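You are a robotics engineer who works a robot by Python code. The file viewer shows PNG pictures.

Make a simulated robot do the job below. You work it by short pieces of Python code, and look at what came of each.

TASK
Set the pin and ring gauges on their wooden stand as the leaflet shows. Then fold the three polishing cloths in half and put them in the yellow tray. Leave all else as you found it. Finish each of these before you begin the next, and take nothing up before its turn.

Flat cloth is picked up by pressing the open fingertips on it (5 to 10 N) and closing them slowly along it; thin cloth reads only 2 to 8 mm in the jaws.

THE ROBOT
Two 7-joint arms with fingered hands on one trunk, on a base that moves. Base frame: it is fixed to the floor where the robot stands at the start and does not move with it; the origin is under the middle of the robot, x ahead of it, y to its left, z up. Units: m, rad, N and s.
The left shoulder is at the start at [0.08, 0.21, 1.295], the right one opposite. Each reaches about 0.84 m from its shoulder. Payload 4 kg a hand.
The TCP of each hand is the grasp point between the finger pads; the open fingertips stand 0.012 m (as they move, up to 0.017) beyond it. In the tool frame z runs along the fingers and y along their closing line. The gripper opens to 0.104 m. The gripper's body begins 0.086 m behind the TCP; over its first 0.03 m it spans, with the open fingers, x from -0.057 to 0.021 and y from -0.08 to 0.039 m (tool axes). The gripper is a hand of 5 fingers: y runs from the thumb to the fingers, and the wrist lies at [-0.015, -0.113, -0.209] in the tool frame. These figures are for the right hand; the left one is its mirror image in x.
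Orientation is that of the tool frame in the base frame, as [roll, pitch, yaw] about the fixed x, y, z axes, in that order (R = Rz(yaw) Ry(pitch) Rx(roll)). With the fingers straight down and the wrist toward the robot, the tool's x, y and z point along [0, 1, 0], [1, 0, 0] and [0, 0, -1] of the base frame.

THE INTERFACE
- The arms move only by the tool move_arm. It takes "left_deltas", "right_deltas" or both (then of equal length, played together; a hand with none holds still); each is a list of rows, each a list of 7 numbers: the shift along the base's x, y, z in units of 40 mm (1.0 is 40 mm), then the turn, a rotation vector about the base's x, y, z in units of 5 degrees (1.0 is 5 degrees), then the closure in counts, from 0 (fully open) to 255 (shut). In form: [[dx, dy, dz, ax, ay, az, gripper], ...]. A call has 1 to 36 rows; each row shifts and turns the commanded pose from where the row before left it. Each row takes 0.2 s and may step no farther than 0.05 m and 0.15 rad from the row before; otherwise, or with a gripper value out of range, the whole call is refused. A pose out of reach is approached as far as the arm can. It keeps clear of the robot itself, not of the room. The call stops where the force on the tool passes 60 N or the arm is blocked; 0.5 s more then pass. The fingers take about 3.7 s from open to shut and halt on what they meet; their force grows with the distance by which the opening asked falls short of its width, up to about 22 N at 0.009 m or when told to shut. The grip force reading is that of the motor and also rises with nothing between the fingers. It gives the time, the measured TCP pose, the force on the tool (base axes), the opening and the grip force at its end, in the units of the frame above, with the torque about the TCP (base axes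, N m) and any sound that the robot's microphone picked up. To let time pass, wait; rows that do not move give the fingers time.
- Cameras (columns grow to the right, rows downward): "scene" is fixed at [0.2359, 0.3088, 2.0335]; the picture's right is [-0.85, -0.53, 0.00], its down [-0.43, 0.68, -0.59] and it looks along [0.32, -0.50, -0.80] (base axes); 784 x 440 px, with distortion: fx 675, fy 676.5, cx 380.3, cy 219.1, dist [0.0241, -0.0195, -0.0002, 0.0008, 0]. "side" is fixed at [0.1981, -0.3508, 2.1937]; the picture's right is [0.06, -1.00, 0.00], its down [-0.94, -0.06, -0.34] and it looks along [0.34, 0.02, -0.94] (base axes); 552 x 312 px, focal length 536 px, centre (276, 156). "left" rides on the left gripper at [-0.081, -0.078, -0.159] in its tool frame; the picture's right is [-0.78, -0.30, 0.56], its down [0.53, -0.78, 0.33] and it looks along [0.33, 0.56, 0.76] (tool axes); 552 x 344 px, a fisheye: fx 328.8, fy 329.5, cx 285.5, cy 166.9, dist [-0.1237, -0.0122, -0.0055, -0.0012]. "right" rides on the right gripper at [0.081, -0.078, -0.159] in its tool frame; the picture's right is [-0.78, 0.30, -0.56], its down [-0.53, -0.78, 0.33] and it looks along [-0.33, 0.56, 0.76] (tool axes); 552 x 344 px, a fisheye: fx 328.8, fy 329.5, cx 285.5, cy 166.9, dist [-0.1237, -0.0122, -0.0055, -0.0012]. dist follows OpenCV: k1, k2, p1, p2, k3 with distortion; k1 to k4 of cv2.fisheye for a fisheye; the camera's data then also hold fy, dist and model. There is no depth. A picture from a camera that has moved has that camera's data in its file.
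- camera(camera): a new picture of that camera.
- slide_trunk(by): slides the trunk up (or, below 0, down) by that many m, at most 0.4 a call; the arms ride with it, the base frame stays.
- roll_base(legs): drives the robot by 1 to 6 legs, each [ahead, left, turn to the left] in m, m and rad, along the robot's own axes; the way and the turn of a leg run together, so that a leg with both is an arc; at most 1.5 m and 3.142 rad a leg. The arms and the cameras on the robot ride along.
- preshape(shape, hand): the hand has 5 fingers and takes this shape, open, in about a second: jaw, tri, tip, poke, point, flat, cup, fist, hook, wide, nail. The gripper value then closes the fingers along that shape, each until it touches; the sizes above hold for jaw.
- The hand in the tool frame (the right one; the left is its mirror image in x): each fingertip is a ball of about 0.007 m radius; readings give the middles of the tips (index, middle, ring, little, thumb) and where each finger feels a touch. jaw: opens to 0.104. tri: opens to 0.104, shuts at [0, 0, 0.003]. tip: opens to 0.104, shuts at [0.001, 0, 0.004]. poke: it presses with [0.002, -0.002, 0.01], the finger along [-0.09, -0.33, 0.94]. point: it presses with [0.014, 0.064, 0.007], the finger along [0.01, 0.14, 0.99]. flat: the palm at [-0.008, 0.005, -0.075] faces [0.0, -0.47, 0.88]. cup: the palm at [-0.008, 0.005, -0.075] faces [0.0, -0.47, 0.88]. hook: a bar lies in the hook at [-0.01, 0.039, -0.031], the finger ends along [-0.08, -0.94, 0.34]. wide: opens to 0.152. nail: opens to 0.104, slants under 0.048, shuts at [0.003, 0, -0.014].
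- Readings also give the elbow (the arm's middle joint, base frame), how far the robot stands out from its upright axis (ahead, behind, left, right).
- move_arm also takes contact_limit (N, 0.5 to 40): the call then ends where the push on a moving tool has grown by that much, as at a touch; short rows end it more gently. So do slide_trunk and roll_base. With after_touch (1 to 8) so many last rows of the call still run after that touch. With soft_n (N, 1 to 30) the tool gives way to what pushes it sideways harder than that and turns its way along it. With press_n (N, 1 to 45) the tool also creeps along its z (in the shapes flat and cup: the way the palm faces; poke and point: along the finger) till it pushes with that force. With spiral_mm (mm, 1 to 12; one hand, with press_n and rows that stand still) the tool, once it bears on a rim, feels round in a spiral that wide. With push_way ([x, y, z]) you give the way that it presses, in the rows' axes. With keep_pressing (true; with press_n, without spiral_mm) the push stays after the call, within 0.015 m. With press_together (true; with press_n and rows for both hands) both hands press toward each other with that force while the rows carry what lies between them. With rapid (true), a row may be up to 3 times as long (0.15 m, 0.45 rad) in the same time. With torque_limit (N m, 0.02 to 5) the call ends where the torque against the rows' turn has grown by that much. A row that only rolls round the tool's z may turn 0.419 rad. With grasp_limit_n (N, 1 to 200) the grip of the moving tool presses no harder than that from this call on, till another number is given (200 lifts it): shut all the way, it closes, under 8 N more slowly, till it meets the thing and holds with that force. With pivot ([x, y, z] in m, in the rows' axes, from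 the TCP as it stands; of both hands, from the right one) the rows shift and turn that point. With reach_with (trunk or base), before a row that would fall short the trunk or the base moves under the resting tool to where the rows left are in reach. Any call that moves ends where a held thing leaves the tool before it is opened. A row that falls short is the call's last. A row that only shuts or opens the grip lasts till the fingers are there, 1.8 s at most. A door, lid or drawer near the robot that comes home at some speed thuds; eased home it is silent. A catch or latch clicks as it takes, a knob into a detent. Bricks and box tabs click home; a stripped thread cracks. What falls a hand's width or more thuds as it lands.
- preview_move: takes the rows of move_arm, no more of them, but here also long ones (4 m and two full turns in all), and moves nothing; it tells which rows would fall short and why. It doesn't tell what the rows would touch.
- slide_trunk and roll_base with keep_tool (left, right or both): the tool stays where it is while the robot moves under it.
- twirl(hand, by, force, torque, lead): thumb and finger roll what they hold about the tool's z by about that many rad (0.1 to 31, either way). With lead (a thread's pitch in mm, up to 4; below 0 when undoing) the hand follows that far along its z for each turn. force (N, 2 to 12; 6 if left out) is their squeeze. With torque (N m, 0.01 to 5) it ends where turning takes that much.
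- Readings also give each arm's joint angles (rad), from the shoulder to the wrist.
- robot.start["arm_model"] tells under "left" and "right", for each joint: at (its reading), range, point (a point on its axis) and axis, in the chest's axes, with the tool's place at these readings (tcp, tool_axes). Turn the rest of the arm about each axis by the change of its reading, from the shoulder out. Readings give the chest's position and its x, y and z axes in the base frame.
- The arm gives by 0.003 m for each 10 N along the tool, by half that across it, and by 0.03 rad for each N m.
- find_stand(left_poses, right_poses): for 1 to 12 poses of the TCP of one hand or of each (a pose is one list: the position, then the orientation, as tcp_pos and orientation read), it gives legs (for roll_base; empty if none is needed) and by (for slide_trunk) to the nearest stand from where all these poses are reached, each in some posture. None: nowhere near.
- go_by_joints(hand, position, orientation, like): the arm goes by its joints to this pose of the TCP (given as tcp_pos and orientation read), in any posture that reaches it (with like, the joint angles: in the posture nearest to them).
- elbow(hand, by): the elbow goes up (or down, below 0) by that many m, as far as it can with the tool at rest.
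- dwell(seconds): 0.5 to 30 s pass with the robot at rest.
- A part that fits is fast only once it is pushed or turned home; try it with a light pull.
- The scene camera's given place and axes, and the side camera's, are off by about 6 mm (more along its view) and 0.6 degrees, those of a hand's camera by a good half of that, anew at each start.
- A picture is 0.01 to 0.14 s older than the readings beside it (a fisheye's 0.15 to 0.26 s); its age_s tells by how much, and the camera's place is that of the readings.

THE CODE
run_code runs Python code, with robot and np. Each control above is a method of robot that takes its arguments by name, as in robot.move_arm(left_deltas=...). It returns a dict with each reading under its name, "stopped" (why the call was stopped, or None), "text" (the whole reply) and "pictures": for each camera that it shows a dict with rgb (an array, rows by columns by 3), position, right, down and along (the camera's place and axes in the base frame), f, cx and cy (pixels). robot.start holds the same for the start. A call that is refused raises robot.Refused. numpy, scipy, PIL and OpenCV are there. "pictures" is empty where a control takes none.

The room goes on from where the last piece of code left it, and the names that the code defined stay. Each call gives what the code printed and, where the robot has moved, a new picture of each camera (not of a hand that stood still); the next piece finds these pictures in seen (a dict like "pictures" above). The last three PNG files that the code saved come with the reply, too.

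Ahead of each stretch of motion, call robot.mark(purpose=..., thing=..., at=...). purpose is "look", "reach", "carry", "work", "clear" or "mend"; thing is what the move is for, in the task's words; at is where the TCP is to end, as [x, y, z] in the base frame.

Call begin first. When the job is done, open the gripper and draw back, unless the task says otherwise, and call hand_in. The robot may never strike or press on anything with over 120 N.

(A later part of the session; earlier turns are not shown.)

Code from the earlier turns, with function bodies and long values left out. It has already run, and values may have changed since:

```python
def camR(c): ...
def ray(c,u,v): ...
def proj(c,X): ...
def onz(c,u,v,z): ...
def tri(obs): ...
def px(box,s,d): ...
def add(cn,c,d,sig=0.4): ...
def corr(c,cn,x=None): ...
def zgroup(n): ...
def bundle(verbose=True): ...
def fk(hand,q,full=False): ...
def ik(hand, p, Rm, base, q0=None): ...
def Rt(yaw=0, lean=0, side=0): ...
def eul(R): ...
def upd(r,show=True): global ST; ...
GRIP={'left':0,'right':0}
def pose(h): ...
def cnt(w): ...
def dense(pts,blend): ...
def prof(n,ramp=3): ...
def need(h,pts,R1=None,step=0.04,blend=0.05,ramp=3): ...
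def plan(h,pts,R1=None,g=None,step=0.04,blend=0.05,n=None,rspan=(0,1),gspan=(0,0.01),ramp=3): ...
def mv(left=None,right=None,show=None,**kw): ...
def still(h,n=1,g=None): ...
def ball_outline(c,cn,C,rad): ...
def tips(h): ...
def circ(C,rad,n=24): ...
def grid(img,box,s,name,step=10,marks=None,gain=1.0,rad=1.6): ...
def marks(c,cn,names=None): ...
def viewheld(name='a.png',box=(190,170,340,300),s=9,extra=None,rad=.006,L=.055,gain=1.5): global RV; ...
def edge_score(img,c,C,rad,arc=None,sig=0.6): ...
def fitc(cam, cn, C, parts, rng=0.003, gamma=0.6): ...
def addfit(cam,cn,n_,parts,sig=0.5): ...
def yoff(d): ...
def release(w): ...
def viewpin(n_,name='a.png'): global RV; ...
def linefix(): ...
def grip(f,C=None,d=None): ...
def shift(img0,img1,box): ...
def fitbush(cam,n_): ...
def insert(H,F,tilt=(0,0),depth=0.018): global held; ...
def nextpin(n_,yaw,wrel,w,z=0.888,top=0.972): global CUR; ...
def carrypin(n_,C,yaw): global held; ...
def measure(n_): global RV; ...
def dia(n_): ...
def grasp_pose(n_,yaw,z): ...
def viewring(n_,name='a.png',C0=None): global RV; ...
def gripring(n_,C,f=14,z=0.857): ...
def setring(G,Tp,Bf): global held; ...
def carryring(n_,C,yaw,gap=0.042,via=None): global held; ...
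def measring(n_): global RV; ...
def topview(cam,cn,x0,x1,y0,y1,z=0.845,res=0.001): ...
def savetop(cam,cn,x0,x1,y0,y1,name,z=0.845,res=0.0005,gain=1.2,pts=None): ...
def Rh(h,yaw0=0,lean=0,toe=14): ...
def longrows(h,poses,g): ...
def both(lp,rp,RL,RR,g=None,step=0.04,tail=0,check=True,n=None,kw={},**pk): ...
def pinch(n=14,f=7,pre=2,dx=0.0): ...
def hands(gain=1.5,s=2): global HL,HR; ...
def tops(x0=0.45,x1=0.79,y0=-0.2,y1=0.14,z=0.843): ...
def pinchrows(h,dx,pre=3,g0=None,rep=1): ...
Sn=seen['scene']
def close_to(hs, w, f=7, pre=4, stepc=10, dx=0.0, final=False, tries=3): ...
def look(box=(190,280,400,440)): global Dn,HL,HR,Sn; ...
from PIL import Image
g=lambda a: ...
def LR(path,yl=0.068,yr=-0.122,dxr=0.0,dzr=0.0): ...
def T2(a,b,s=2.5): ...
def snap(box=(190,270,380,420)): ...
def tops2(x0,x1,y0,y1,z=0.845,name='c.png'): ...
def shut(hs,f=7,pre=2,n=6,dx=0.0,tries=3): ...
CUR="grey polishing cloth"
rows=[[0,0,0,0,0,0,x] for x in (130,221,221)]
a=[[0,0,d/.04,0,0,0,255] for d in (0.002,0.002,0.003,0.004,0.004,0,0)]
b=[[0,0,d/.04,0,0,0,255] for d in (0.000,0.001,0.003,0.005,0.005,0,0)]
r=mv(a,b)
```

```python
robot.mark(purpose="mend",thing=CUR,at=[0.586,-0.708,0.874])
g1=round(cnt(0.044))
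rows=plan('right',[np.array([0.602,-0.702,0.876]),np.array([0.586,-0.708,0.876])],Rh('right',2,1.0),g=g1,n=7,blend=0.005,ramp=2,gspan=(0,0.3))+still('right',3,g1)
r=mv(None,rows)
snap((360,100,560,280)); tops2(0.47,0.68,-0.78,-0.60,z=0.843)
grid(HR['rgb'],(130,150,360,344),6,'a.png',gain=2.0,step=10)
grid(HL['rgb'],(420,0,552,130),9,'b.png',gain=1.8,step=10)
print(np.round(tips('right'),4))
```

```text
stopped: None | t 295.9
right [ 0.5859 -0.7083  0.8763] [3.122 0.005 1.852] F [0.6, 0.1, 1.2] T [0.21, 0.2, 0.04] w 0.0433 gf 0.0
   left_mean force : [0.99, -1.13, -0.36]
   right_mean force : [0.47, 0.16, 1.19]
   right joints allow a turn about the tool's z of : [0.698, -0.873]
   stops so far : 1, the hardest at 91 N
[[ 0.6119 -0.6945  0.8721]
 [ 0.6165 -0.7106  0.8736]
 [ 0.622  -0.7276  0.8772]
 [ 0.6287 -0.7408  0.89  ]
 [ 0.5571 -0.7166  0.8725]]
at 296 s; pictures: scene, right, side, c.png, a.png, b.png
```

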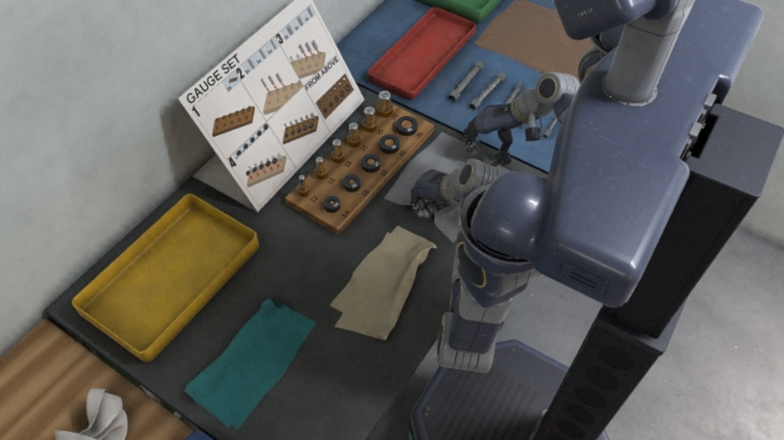

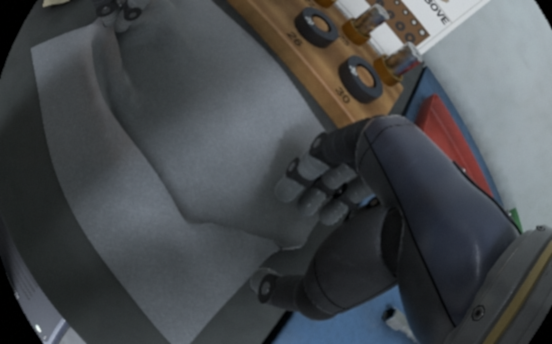

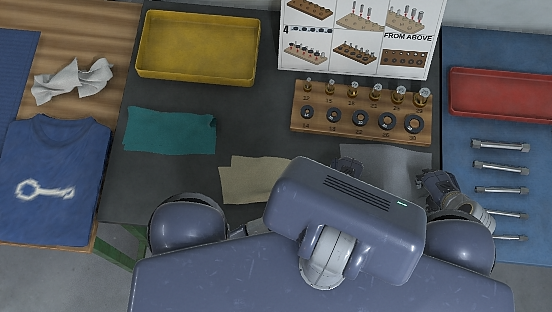

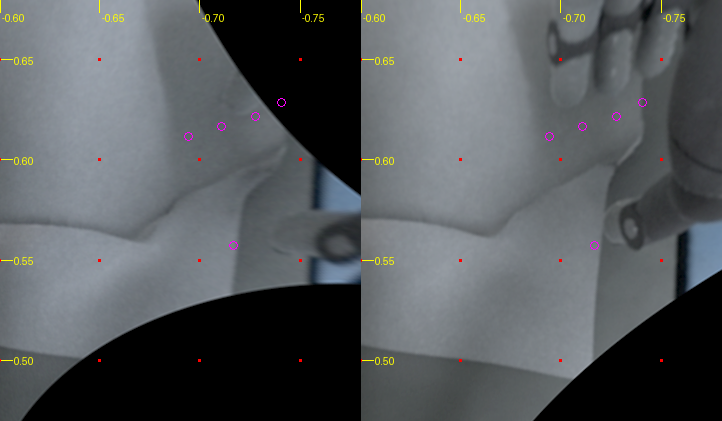

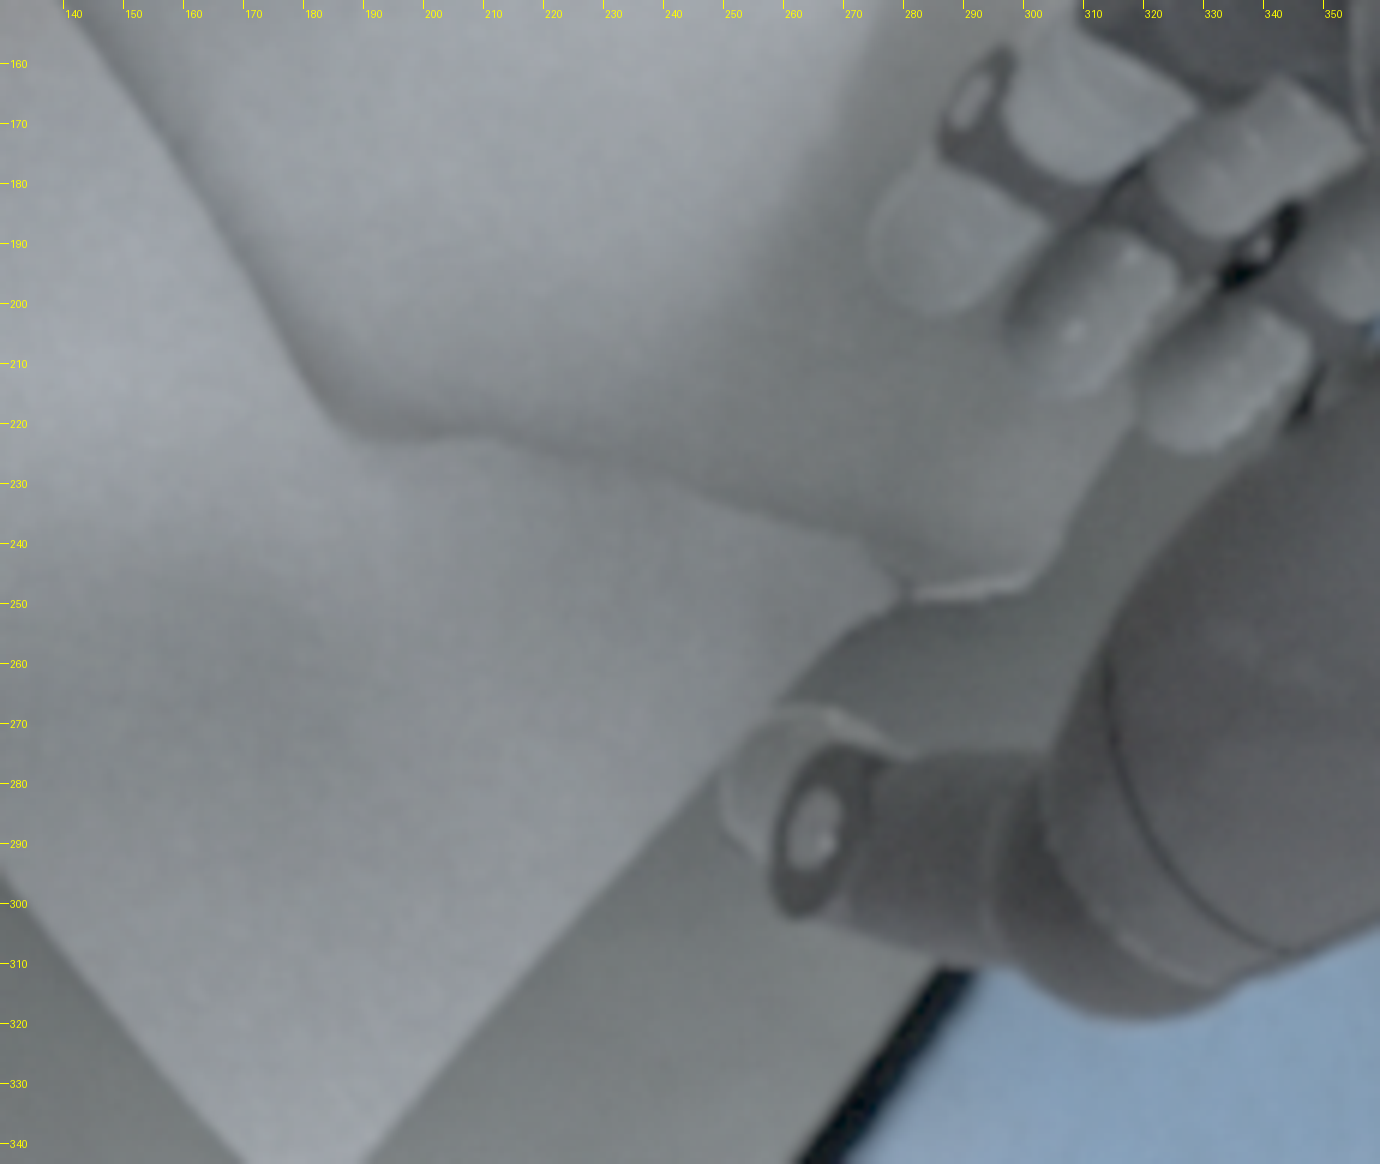

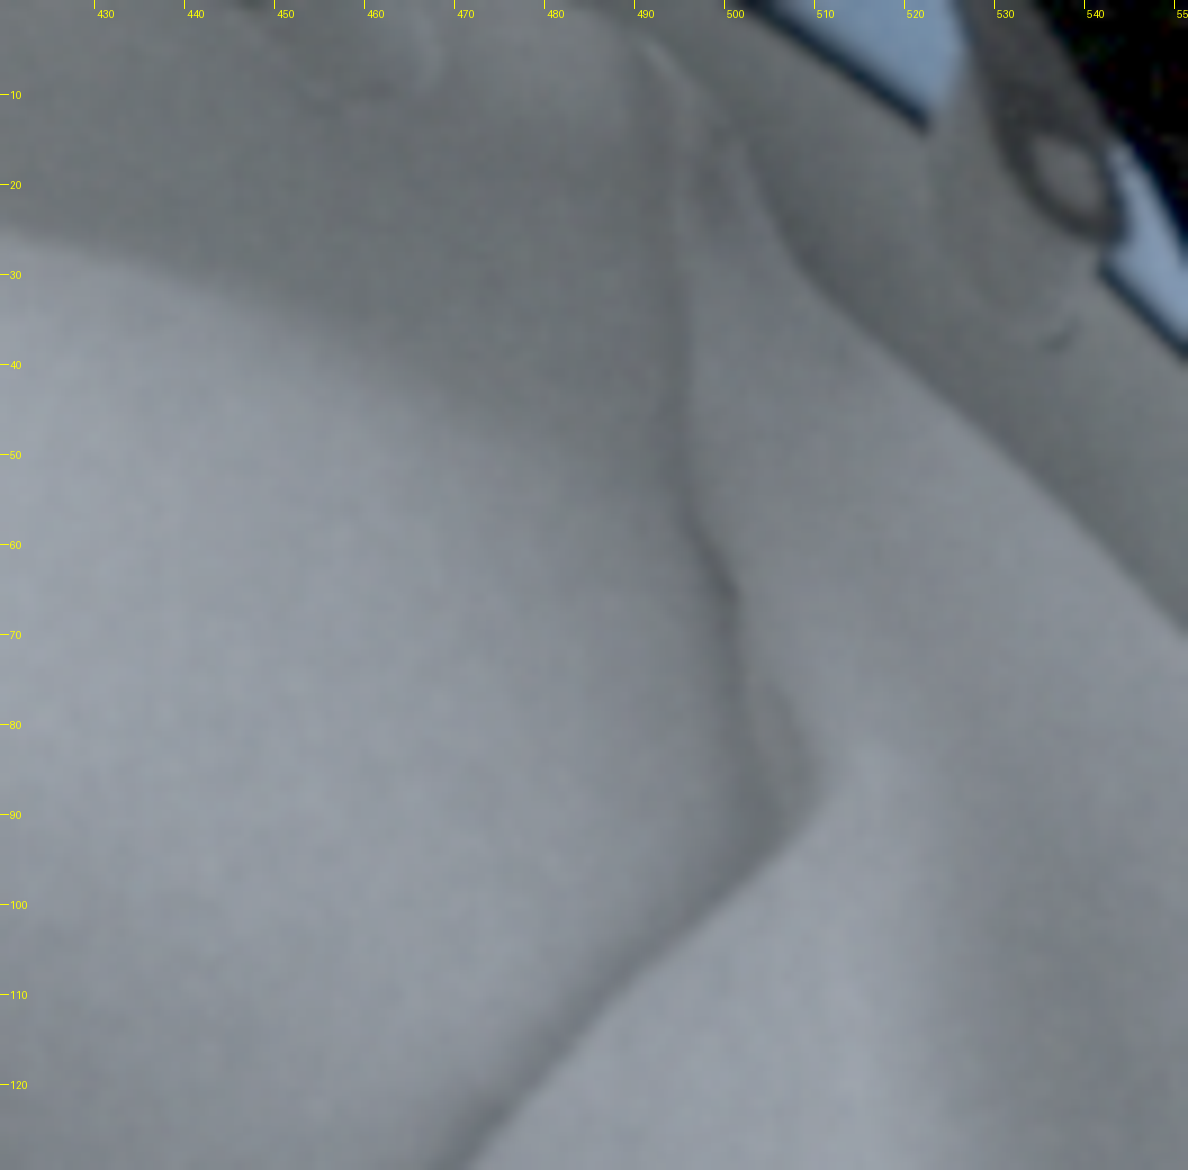

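```python
cL=corr(HL,'left'); cR=corr(HR,'right')
for n,a,b in [('edge apex',(491,4),(301,246)),('edge foot',(502,16),(279,249)),('kink',(510,88),(187,221)),('k2',(496,56),(212,222))]:
    print(n,tri([(cL,*a),(cR,*b)]))
# match the two ridge lines
la=np.array([(495,12),(496,25),(496,40),(496.5,55),(501,66),(505,76),(510,87),(500,99),(488,109),(478,121)],float)
rb=np.array([(301,246),(273,240),(250,233),(230,227),(212,222),(190,222),(183,217),(172,197),(158,176),(143,153)],float)
rbd=np.array([np.interp(np.linspace(0,len(rb)-1,200),np.arange(len(rb)),rb[:,k]) for k in range(2)]).T
for a in la:
    res=[tri([(cL,*a),(cR,*b)]) for b in rbd]
    e=[np.abs(x[1]).sum()+(1e3 if not 0.835<x[0][2]<0.89 else 0) for x in res]; k=int(np.argmin(e)); print(a,np.round(rbd[k]),res[k])
```

```text
edge apex (array([ 0.6044, -0.7355,  0.8508]), array([2.1 , 2.27]))
edge foot (array([ 0.5857, -0.7195,  0.8594]), array([1.42, 1.55]))
kink (array([ 0.5562, -0.6638,  0.8561]), array([0.97, 0.98]))
k2 (array([ 0.5699, -0.6752,  0.8605]), array([5.11, 5.13]))
[495.  12.] [279. 241.] (array([ 0.5897, -0.716 ,  0.8621]), array([0.13, 0.1 ]))
[496.  25.] [264. 237.] (array([ 0.5868, -0.7075,  0.8564]), array([0.02, 0.04]))
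[496.  40.] [247. 232.] (array([ 0.584 , -0.698 ,  0.8498]), array([0.05, 0.08]))
[496.5  55. ] [229. 227.] (array([ 0.5792, -0.6871,  0.8466]), array([0.12, 0.09]))
[501.  66.] [211. 222.] (array([ 0.5691, -0.6755,  0.8543]), array([0.15, 0.12]))
[505.  76.] [200. 222.] (array([ 0.563 , -0.67  ,  0.8548]), array([0.11, 0.08]))
[510.  87.] [183. 217.] (array([ 0.5539, -0.6599,  0.8634]), array([0.19, 0.21]))
[500.  99.] [183. 217.] (array([ 0.5639, -0.6615,  0.8378]), array([0.28, 0.29]))
[488. 109.] [174. 200.] (array([ 0.5681, -0.65  ,  0.8361]), array([0.18, 0.19]))
[478. 121.] [143. 153.] (array([ 0.5539, -0.6204,  0.8813]), array([0.56, 0.51]))
at 296 s; pictures: none, as the robot has not moved
```

```python
robot.mark(purpose="mend",thing=CUR,at=[0.585,-0.702,0.853])
rows=plan('right',[np.array([0.585,-0.702,0.868]),np.array([0.585,-0.702,0.8555])],None,n=4,blend=0.004,ramp=1)
r=mv(None,rows,show=False)
r=mv(None,still('right',4),press_n=5)
r=mv(None,[[0,0,0,0,0,0,x] for x in (221,221)])
print(r['right_fingertips'])
snap((360,100,560,280)); tops2(0.44,0.77,-0.77,-0.44,z=0.843)
grid(HR['rgb'],(130,150,360,344),6,'b.png',gain=2.0,step=10)
```

```text
stopped: None | t 298.1
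right [ 0.5849 -0.7015  0.853 ] [3.122 0.007 1.852] F [0.0, 0.3, 4.0] T [-0.1, 0.19, -0.12] w 0.0434 gf 0.1
   left_mean force : [0.93, -1.18, -0.37]
   right_mean force : [0.42, 0.36, 2.05]
   right joints allow a turn about the tool's z of : [0.524, -1.047]
   stops so far : 1, the hardest at 91 N
stopped: None | t 300.0
right [ 0.5852 -0.7019  0.852 ] [3.126 0.005 1.852] F [-0.4, 1.4, 0.8] T [-0.02, -0.02, -0.21] w 0.0089 gf 2.2
   left_mean force : [0.72, -1.14, -0.16]
   right_mean force : [-0.52, 0.99, 1.82]
   right joints allow a turn about the tool's z of : [0.524, -1.047]
   stops so far : 1, the hardest at 91 N
[[0.006, 0.0083, 0.004], [-0.011, 0.0099, 0.0029], [-0.028, 0.0057, -0.0007], [-0.0426, 0.0064, -0.0117], [0.0007, -0.0077, 0.0006]]
at 300 s; pictures: scene, right, side, a.png, c.png, b.png
```

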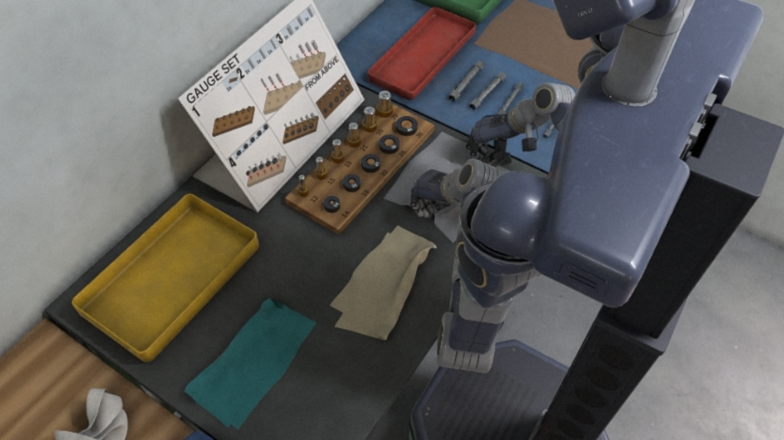

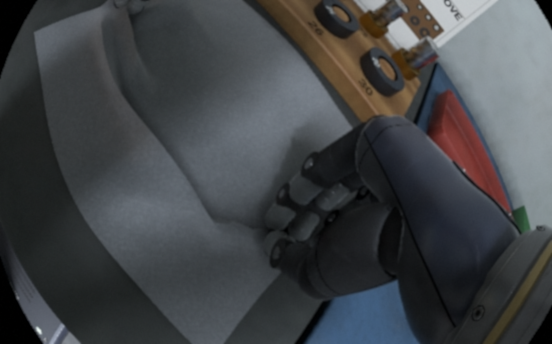

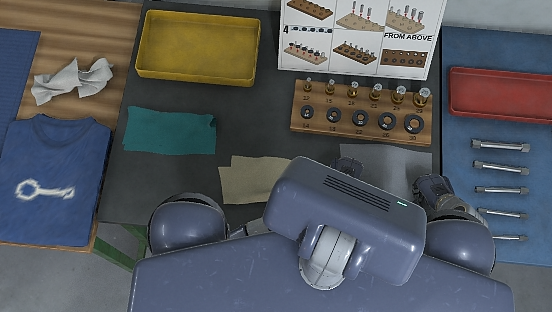

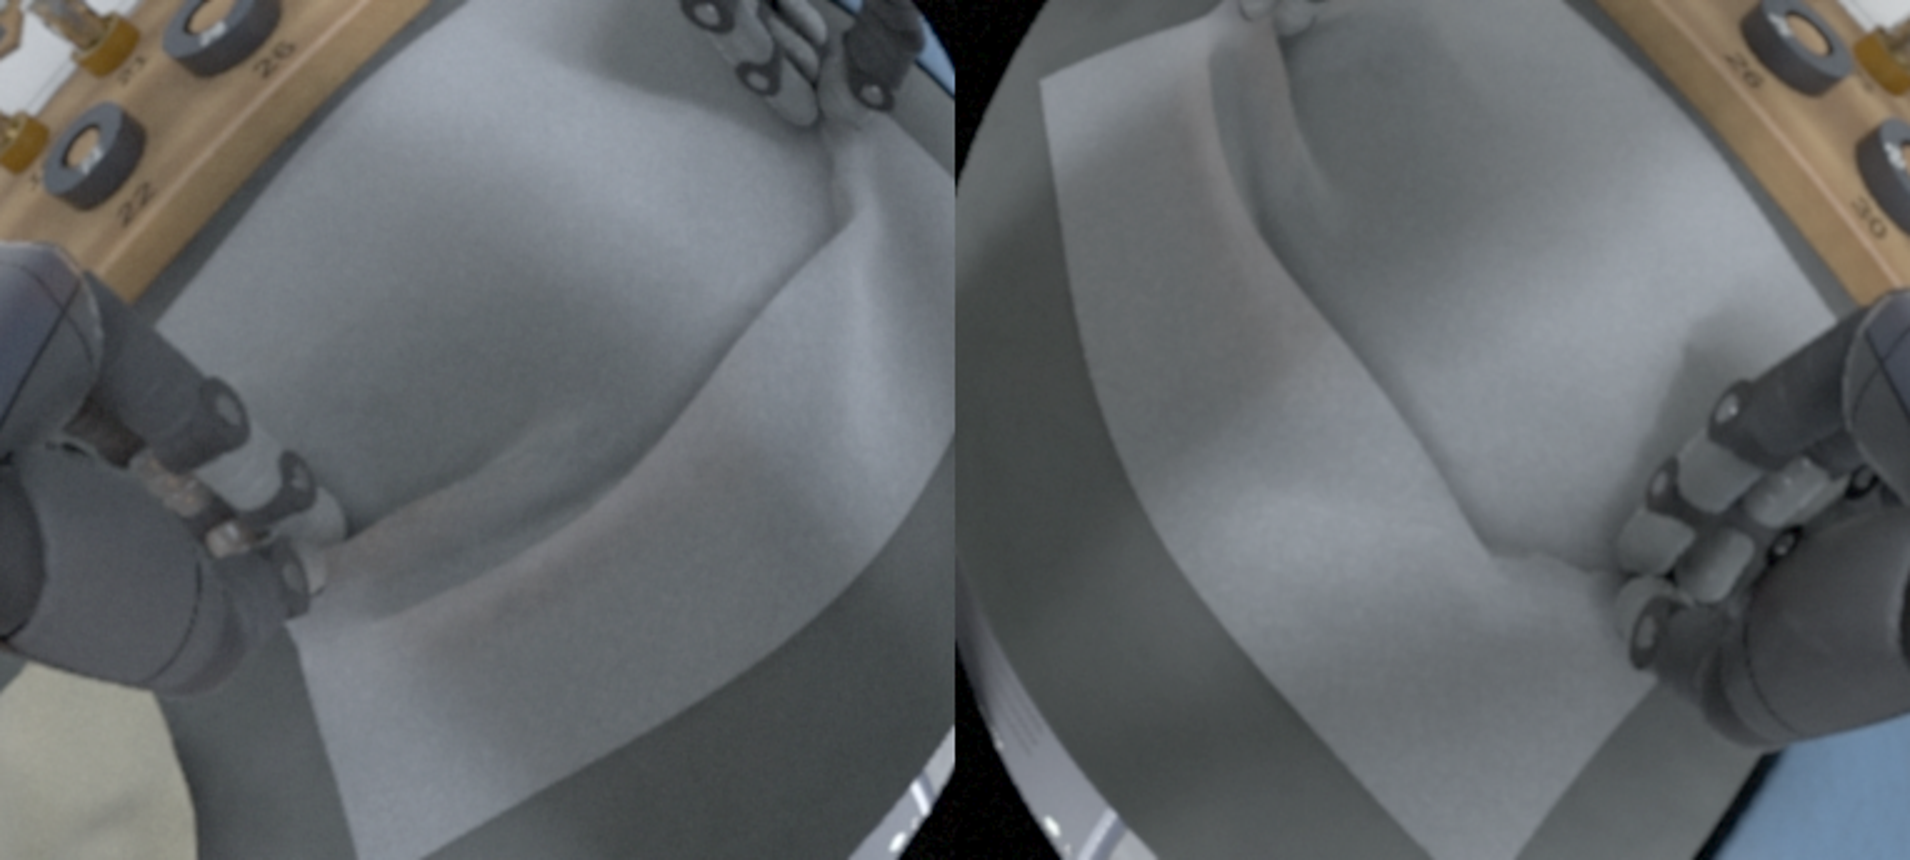

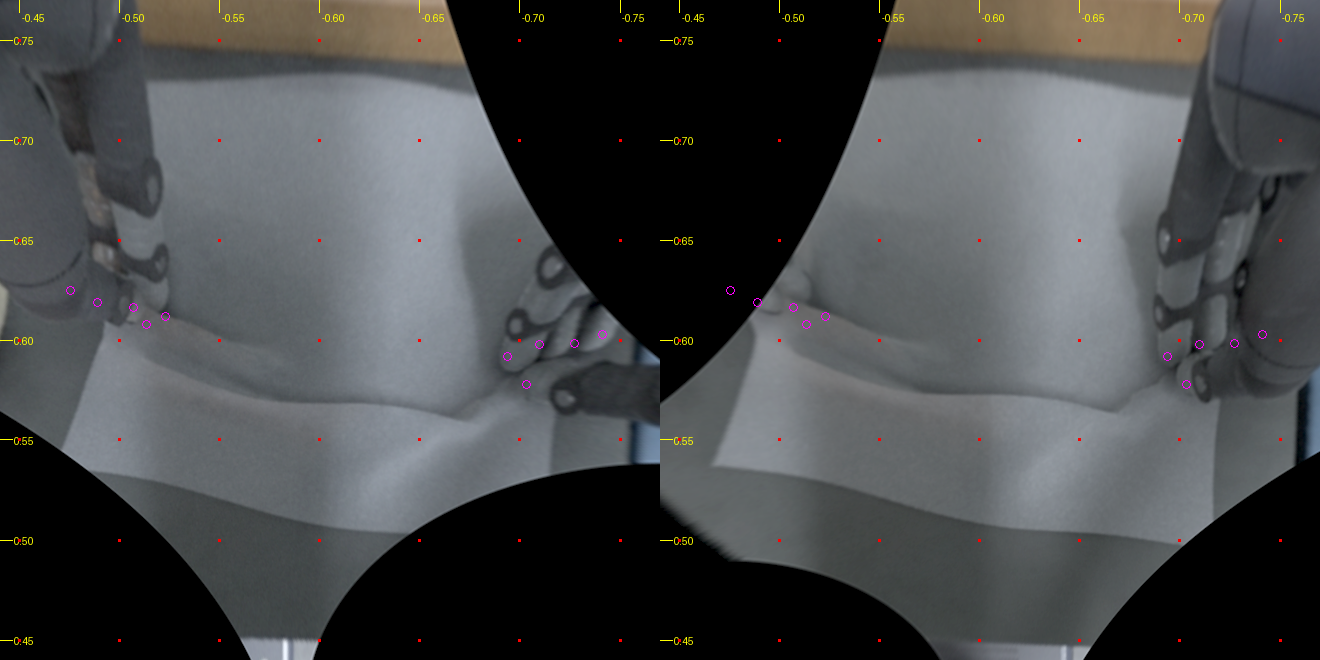

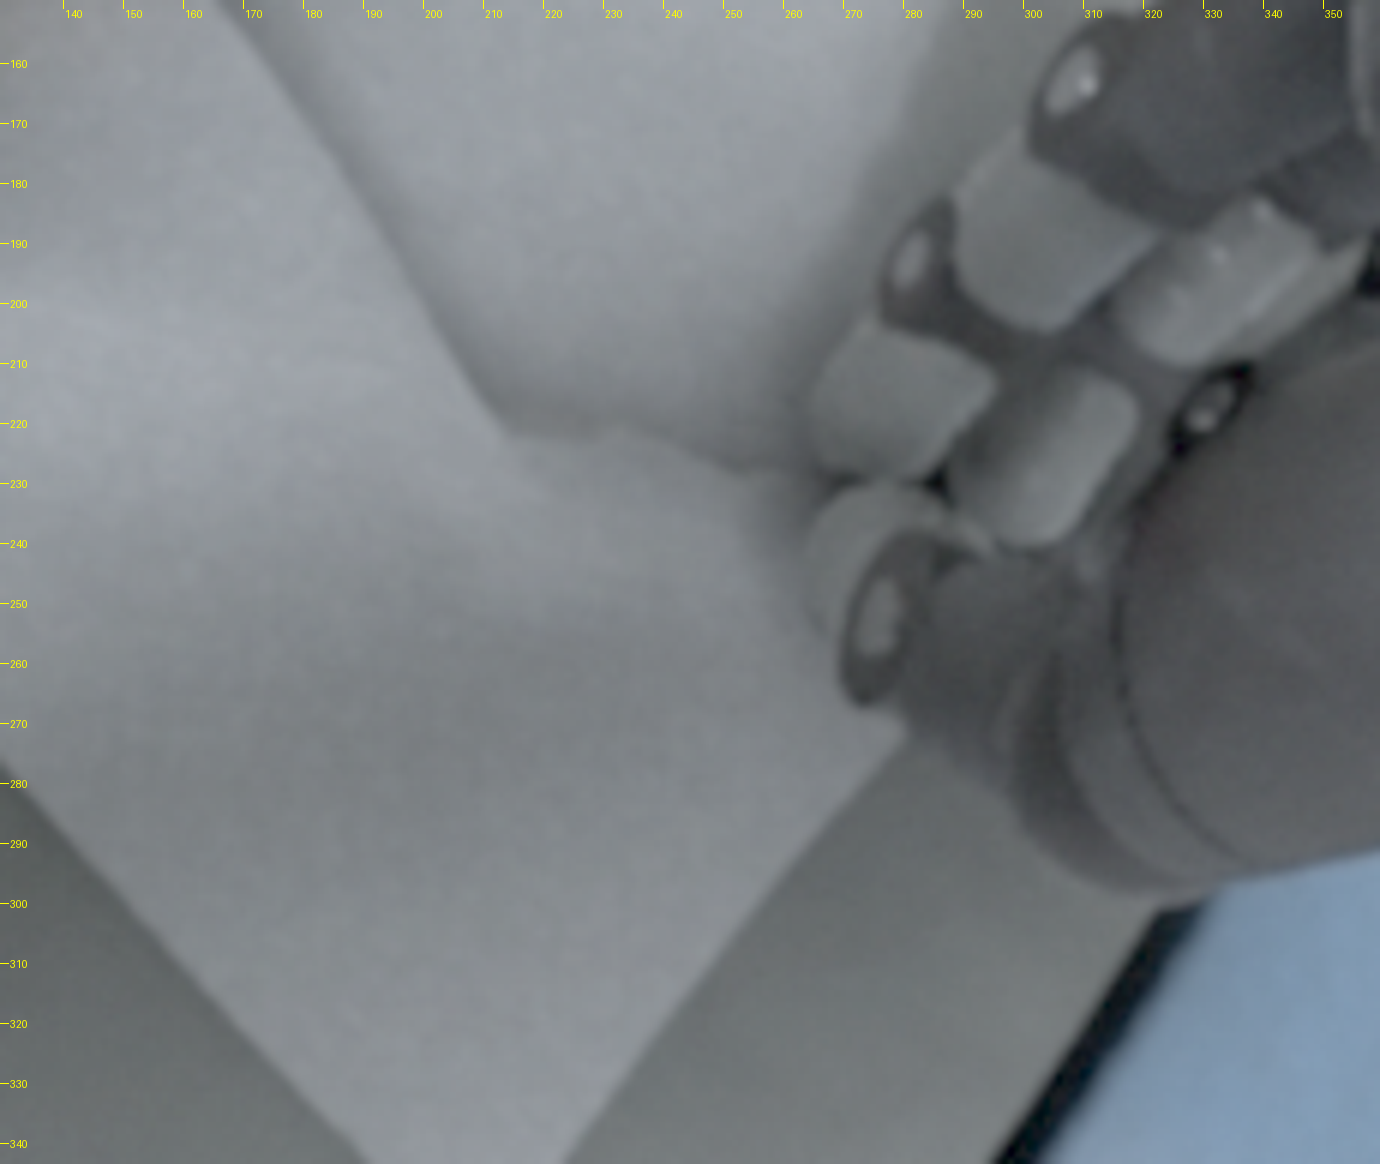

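```python
b=[[0,0,d/.04,0,0,0,255] for d in (0.0005,0.001,0.003,0.005,0.005,0,0)]
r=mv(None,b)
print(r['right_fingertips'])
snap((360,100,560,280)); tops2(0.44,0.77,-0.77,-0.44,z=0.843)
grid(HR['rgb'],(130,150,360,344),6,'b.png',gain=2.0,step=10)
```

```text
stopped: None | t 302.2
right [ 0.5851 -0.7015  0.8662] [3.126 0.005 1.852] F [-0.4, 0.2, 0.1] T [0.02, -0.16, -0.05] w 0.0 gf 22.5
   left_mean force : [0.64, -1.51, -0.13]
   right_mean force : [-0.31, 0.72, 0.16]
   right joints allow a turn about the tool's z of : [0.524, -0.873]
   stops so far : 1, the hardest at 91 N
[[0.0124, 0.0063, 0.0035], [-0.0108, 0.005, 0.0036], [-0.028, 0.0015, -0.0002], [-0.0418, 0.003, -0.0121], [0.0032, -0.0014, -0.0005]]
at 302 s; pictures: scene, right, side, a.png, c.png, b.png
```

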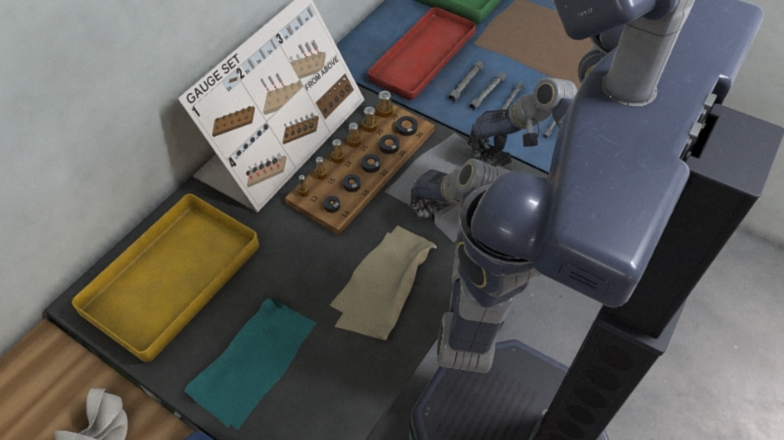

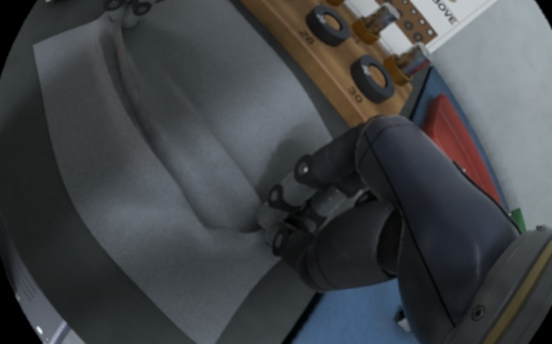

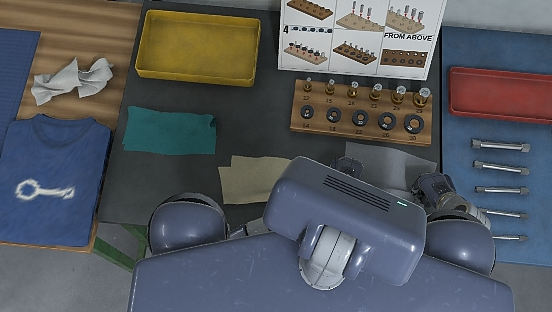

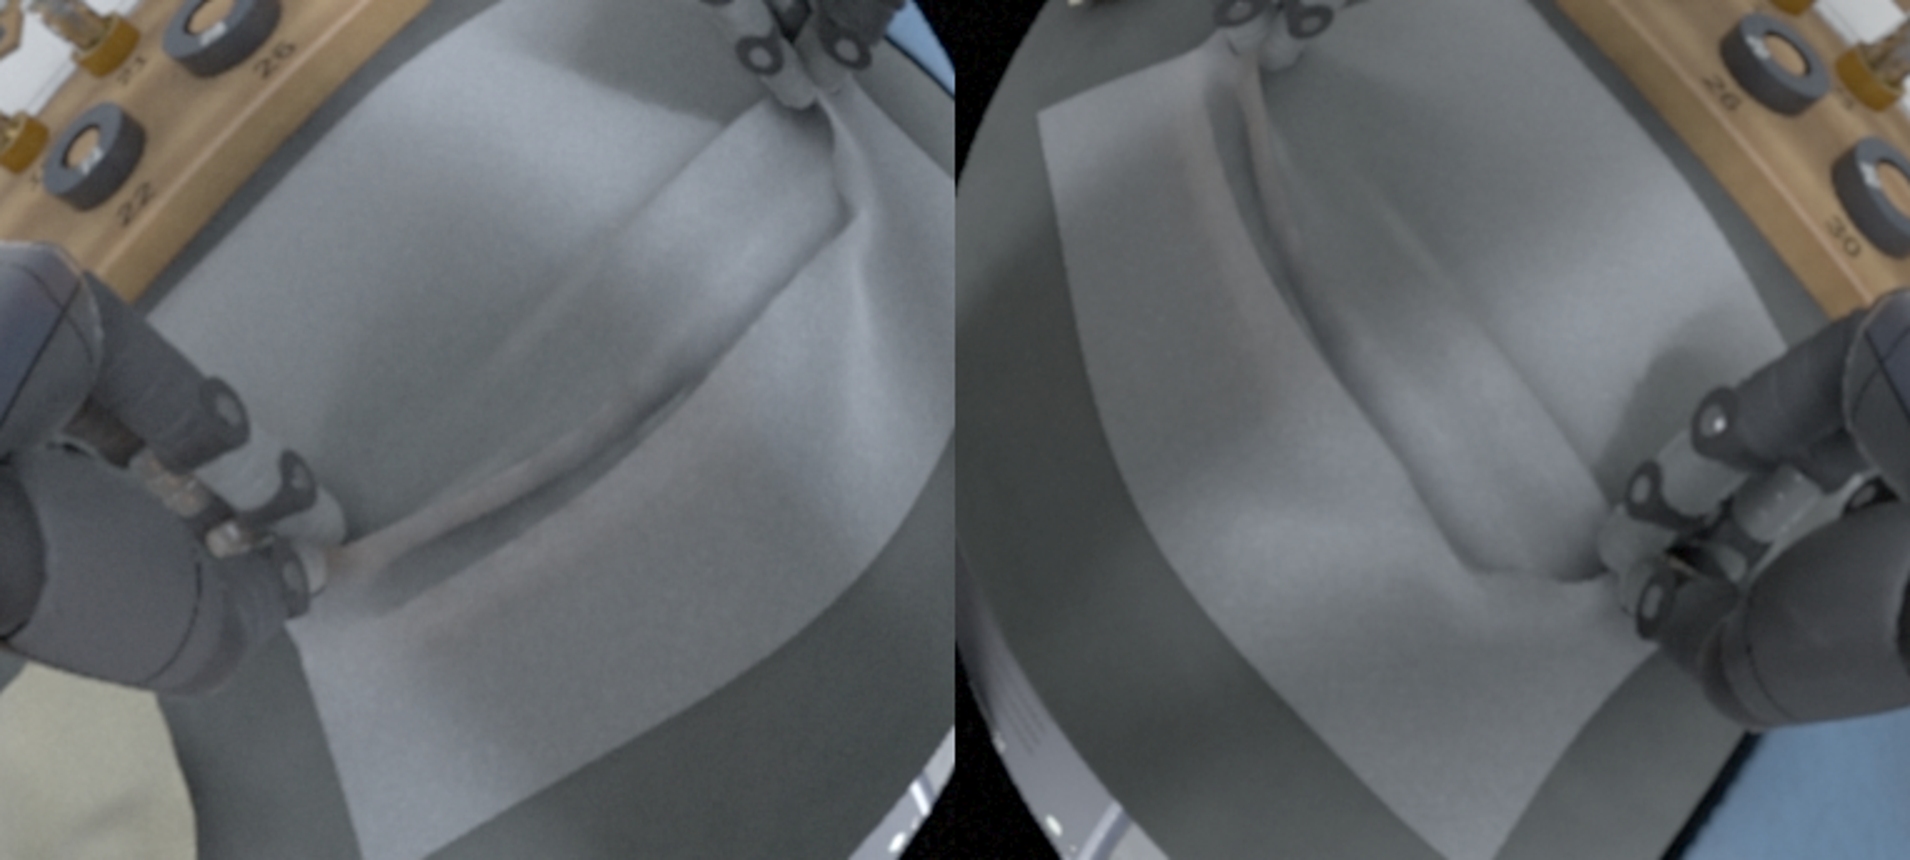

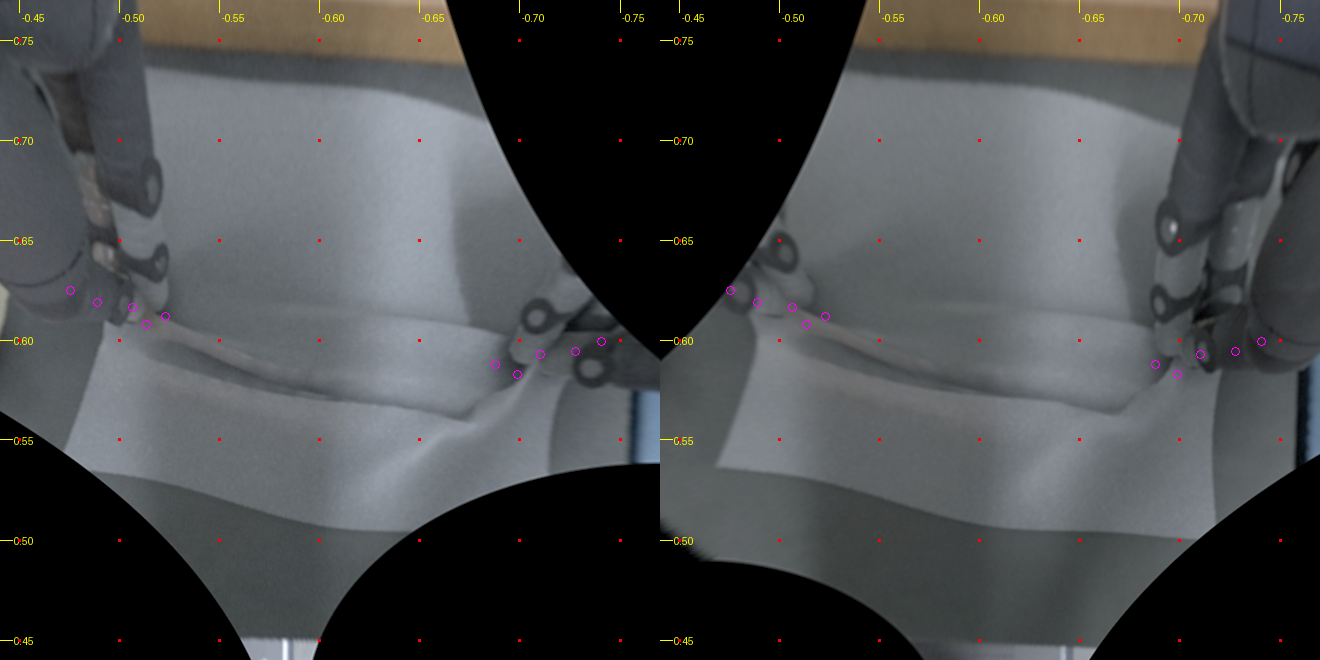

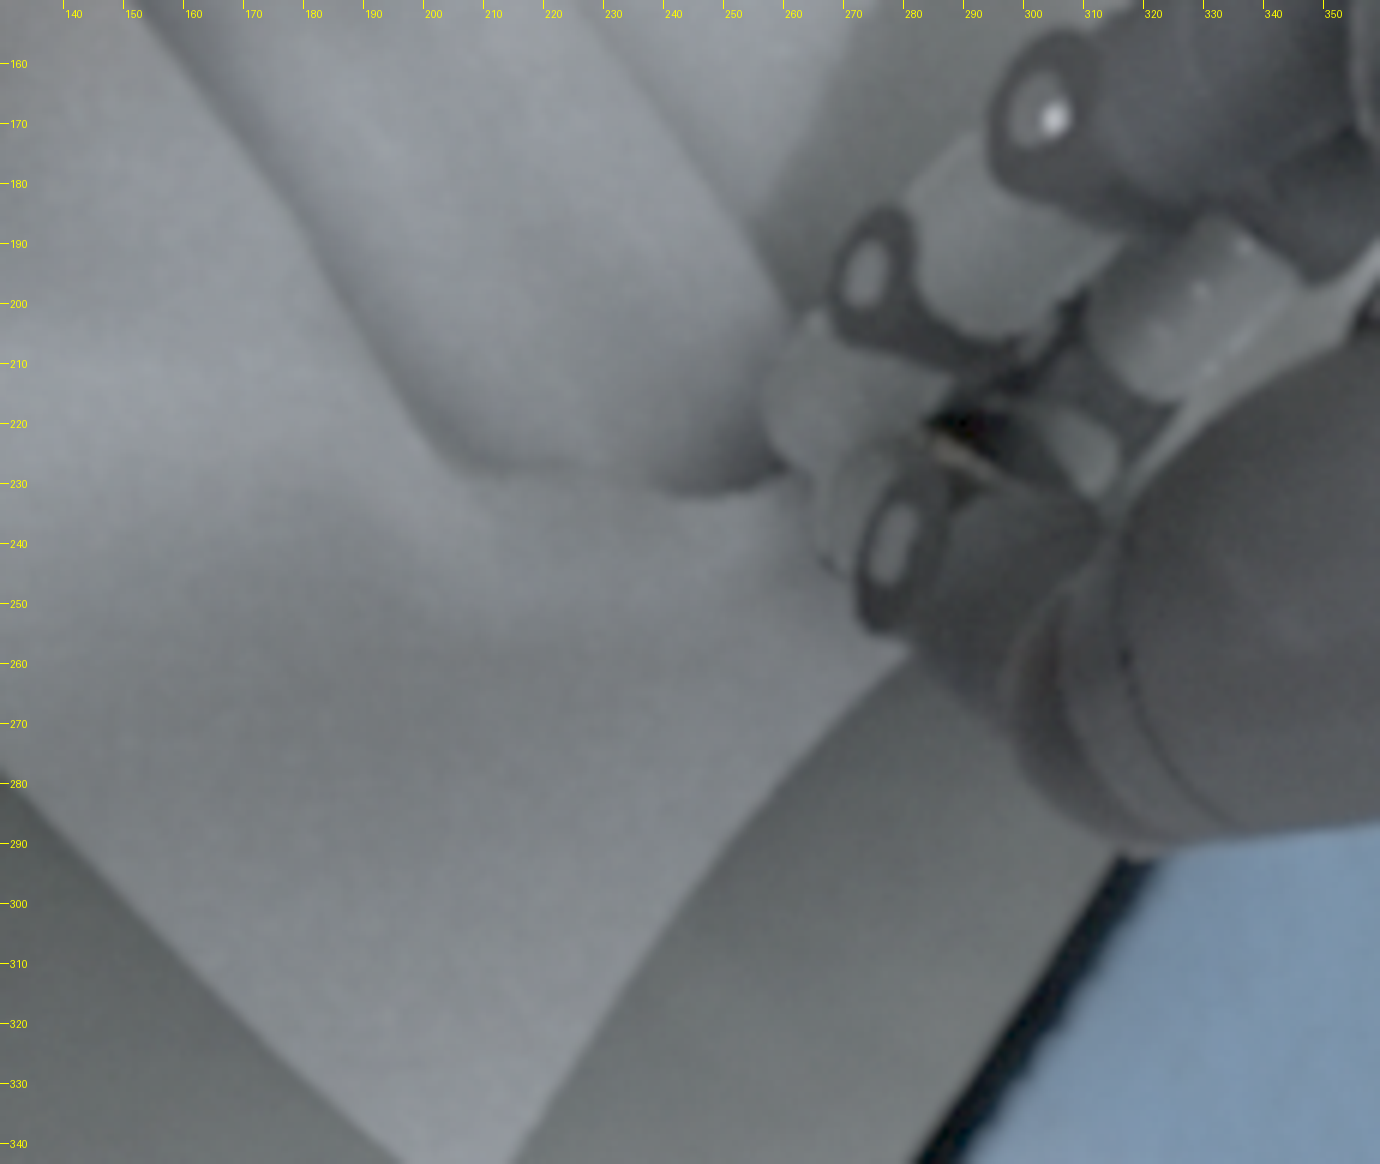

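```python
robot.mark(purpose="work",thing=CUR,at=[0.615,-0.511,1.02])
lp=[np.array([0.612,-0.513,0.95]),np.array([0.615,-0.511,1.02])]
rp=[np.array([0.600,-0.701,0.95]),np.array([0.608,-0.701,1.02])]
r=both(lp,rp,Rh('left',-2.2,8),Rh('right',-2.2,8),step=0.024,tail=3,blend=0.03)
def snap3(box):
    look()
    Image.fromarray(g(HL['rgb'])).resize((1380,860),Image.BICUBIC).save('a.png')
    Image.fromarray(g(HR['rgb'])).resize((1380,860),Image.BICUBIC).save('b.png')
    grid(Sn['rgb'],box,7,'c.png',gain=1.6,step=20)
snap3((370,80,540,260))
```

```text
stopped: None | t 305.0
left [ 0.6146 -0.5109  1.0198] [ 3.011 -0.031  1.287] F [0.2, -2.6, -0.8] T [0.09, -0.05, 0.1] w 0.0 gf 22.3
right [ 0.6079 -0.7014  1.02  ] [3.009 0.031 1.774] F [0.1, 2.1, -1.0] T [0.17, 0.06, -0.22] w 0.0 gf 21.7
   left_mean force : [0.23, -2.43, -0.64]
   right_mean force : [-0.11, 1.94, -0.81]
   left joints allow a turn about the tool's z of : [4.363, -2.967]
   right joints allow a turn about the tool's z of : [1.396, -0.349]
   stops so far : 1, the hardest at 91 N
at 305 s; pictures: scene, right, left, side, a.png, b.png, c.png
```

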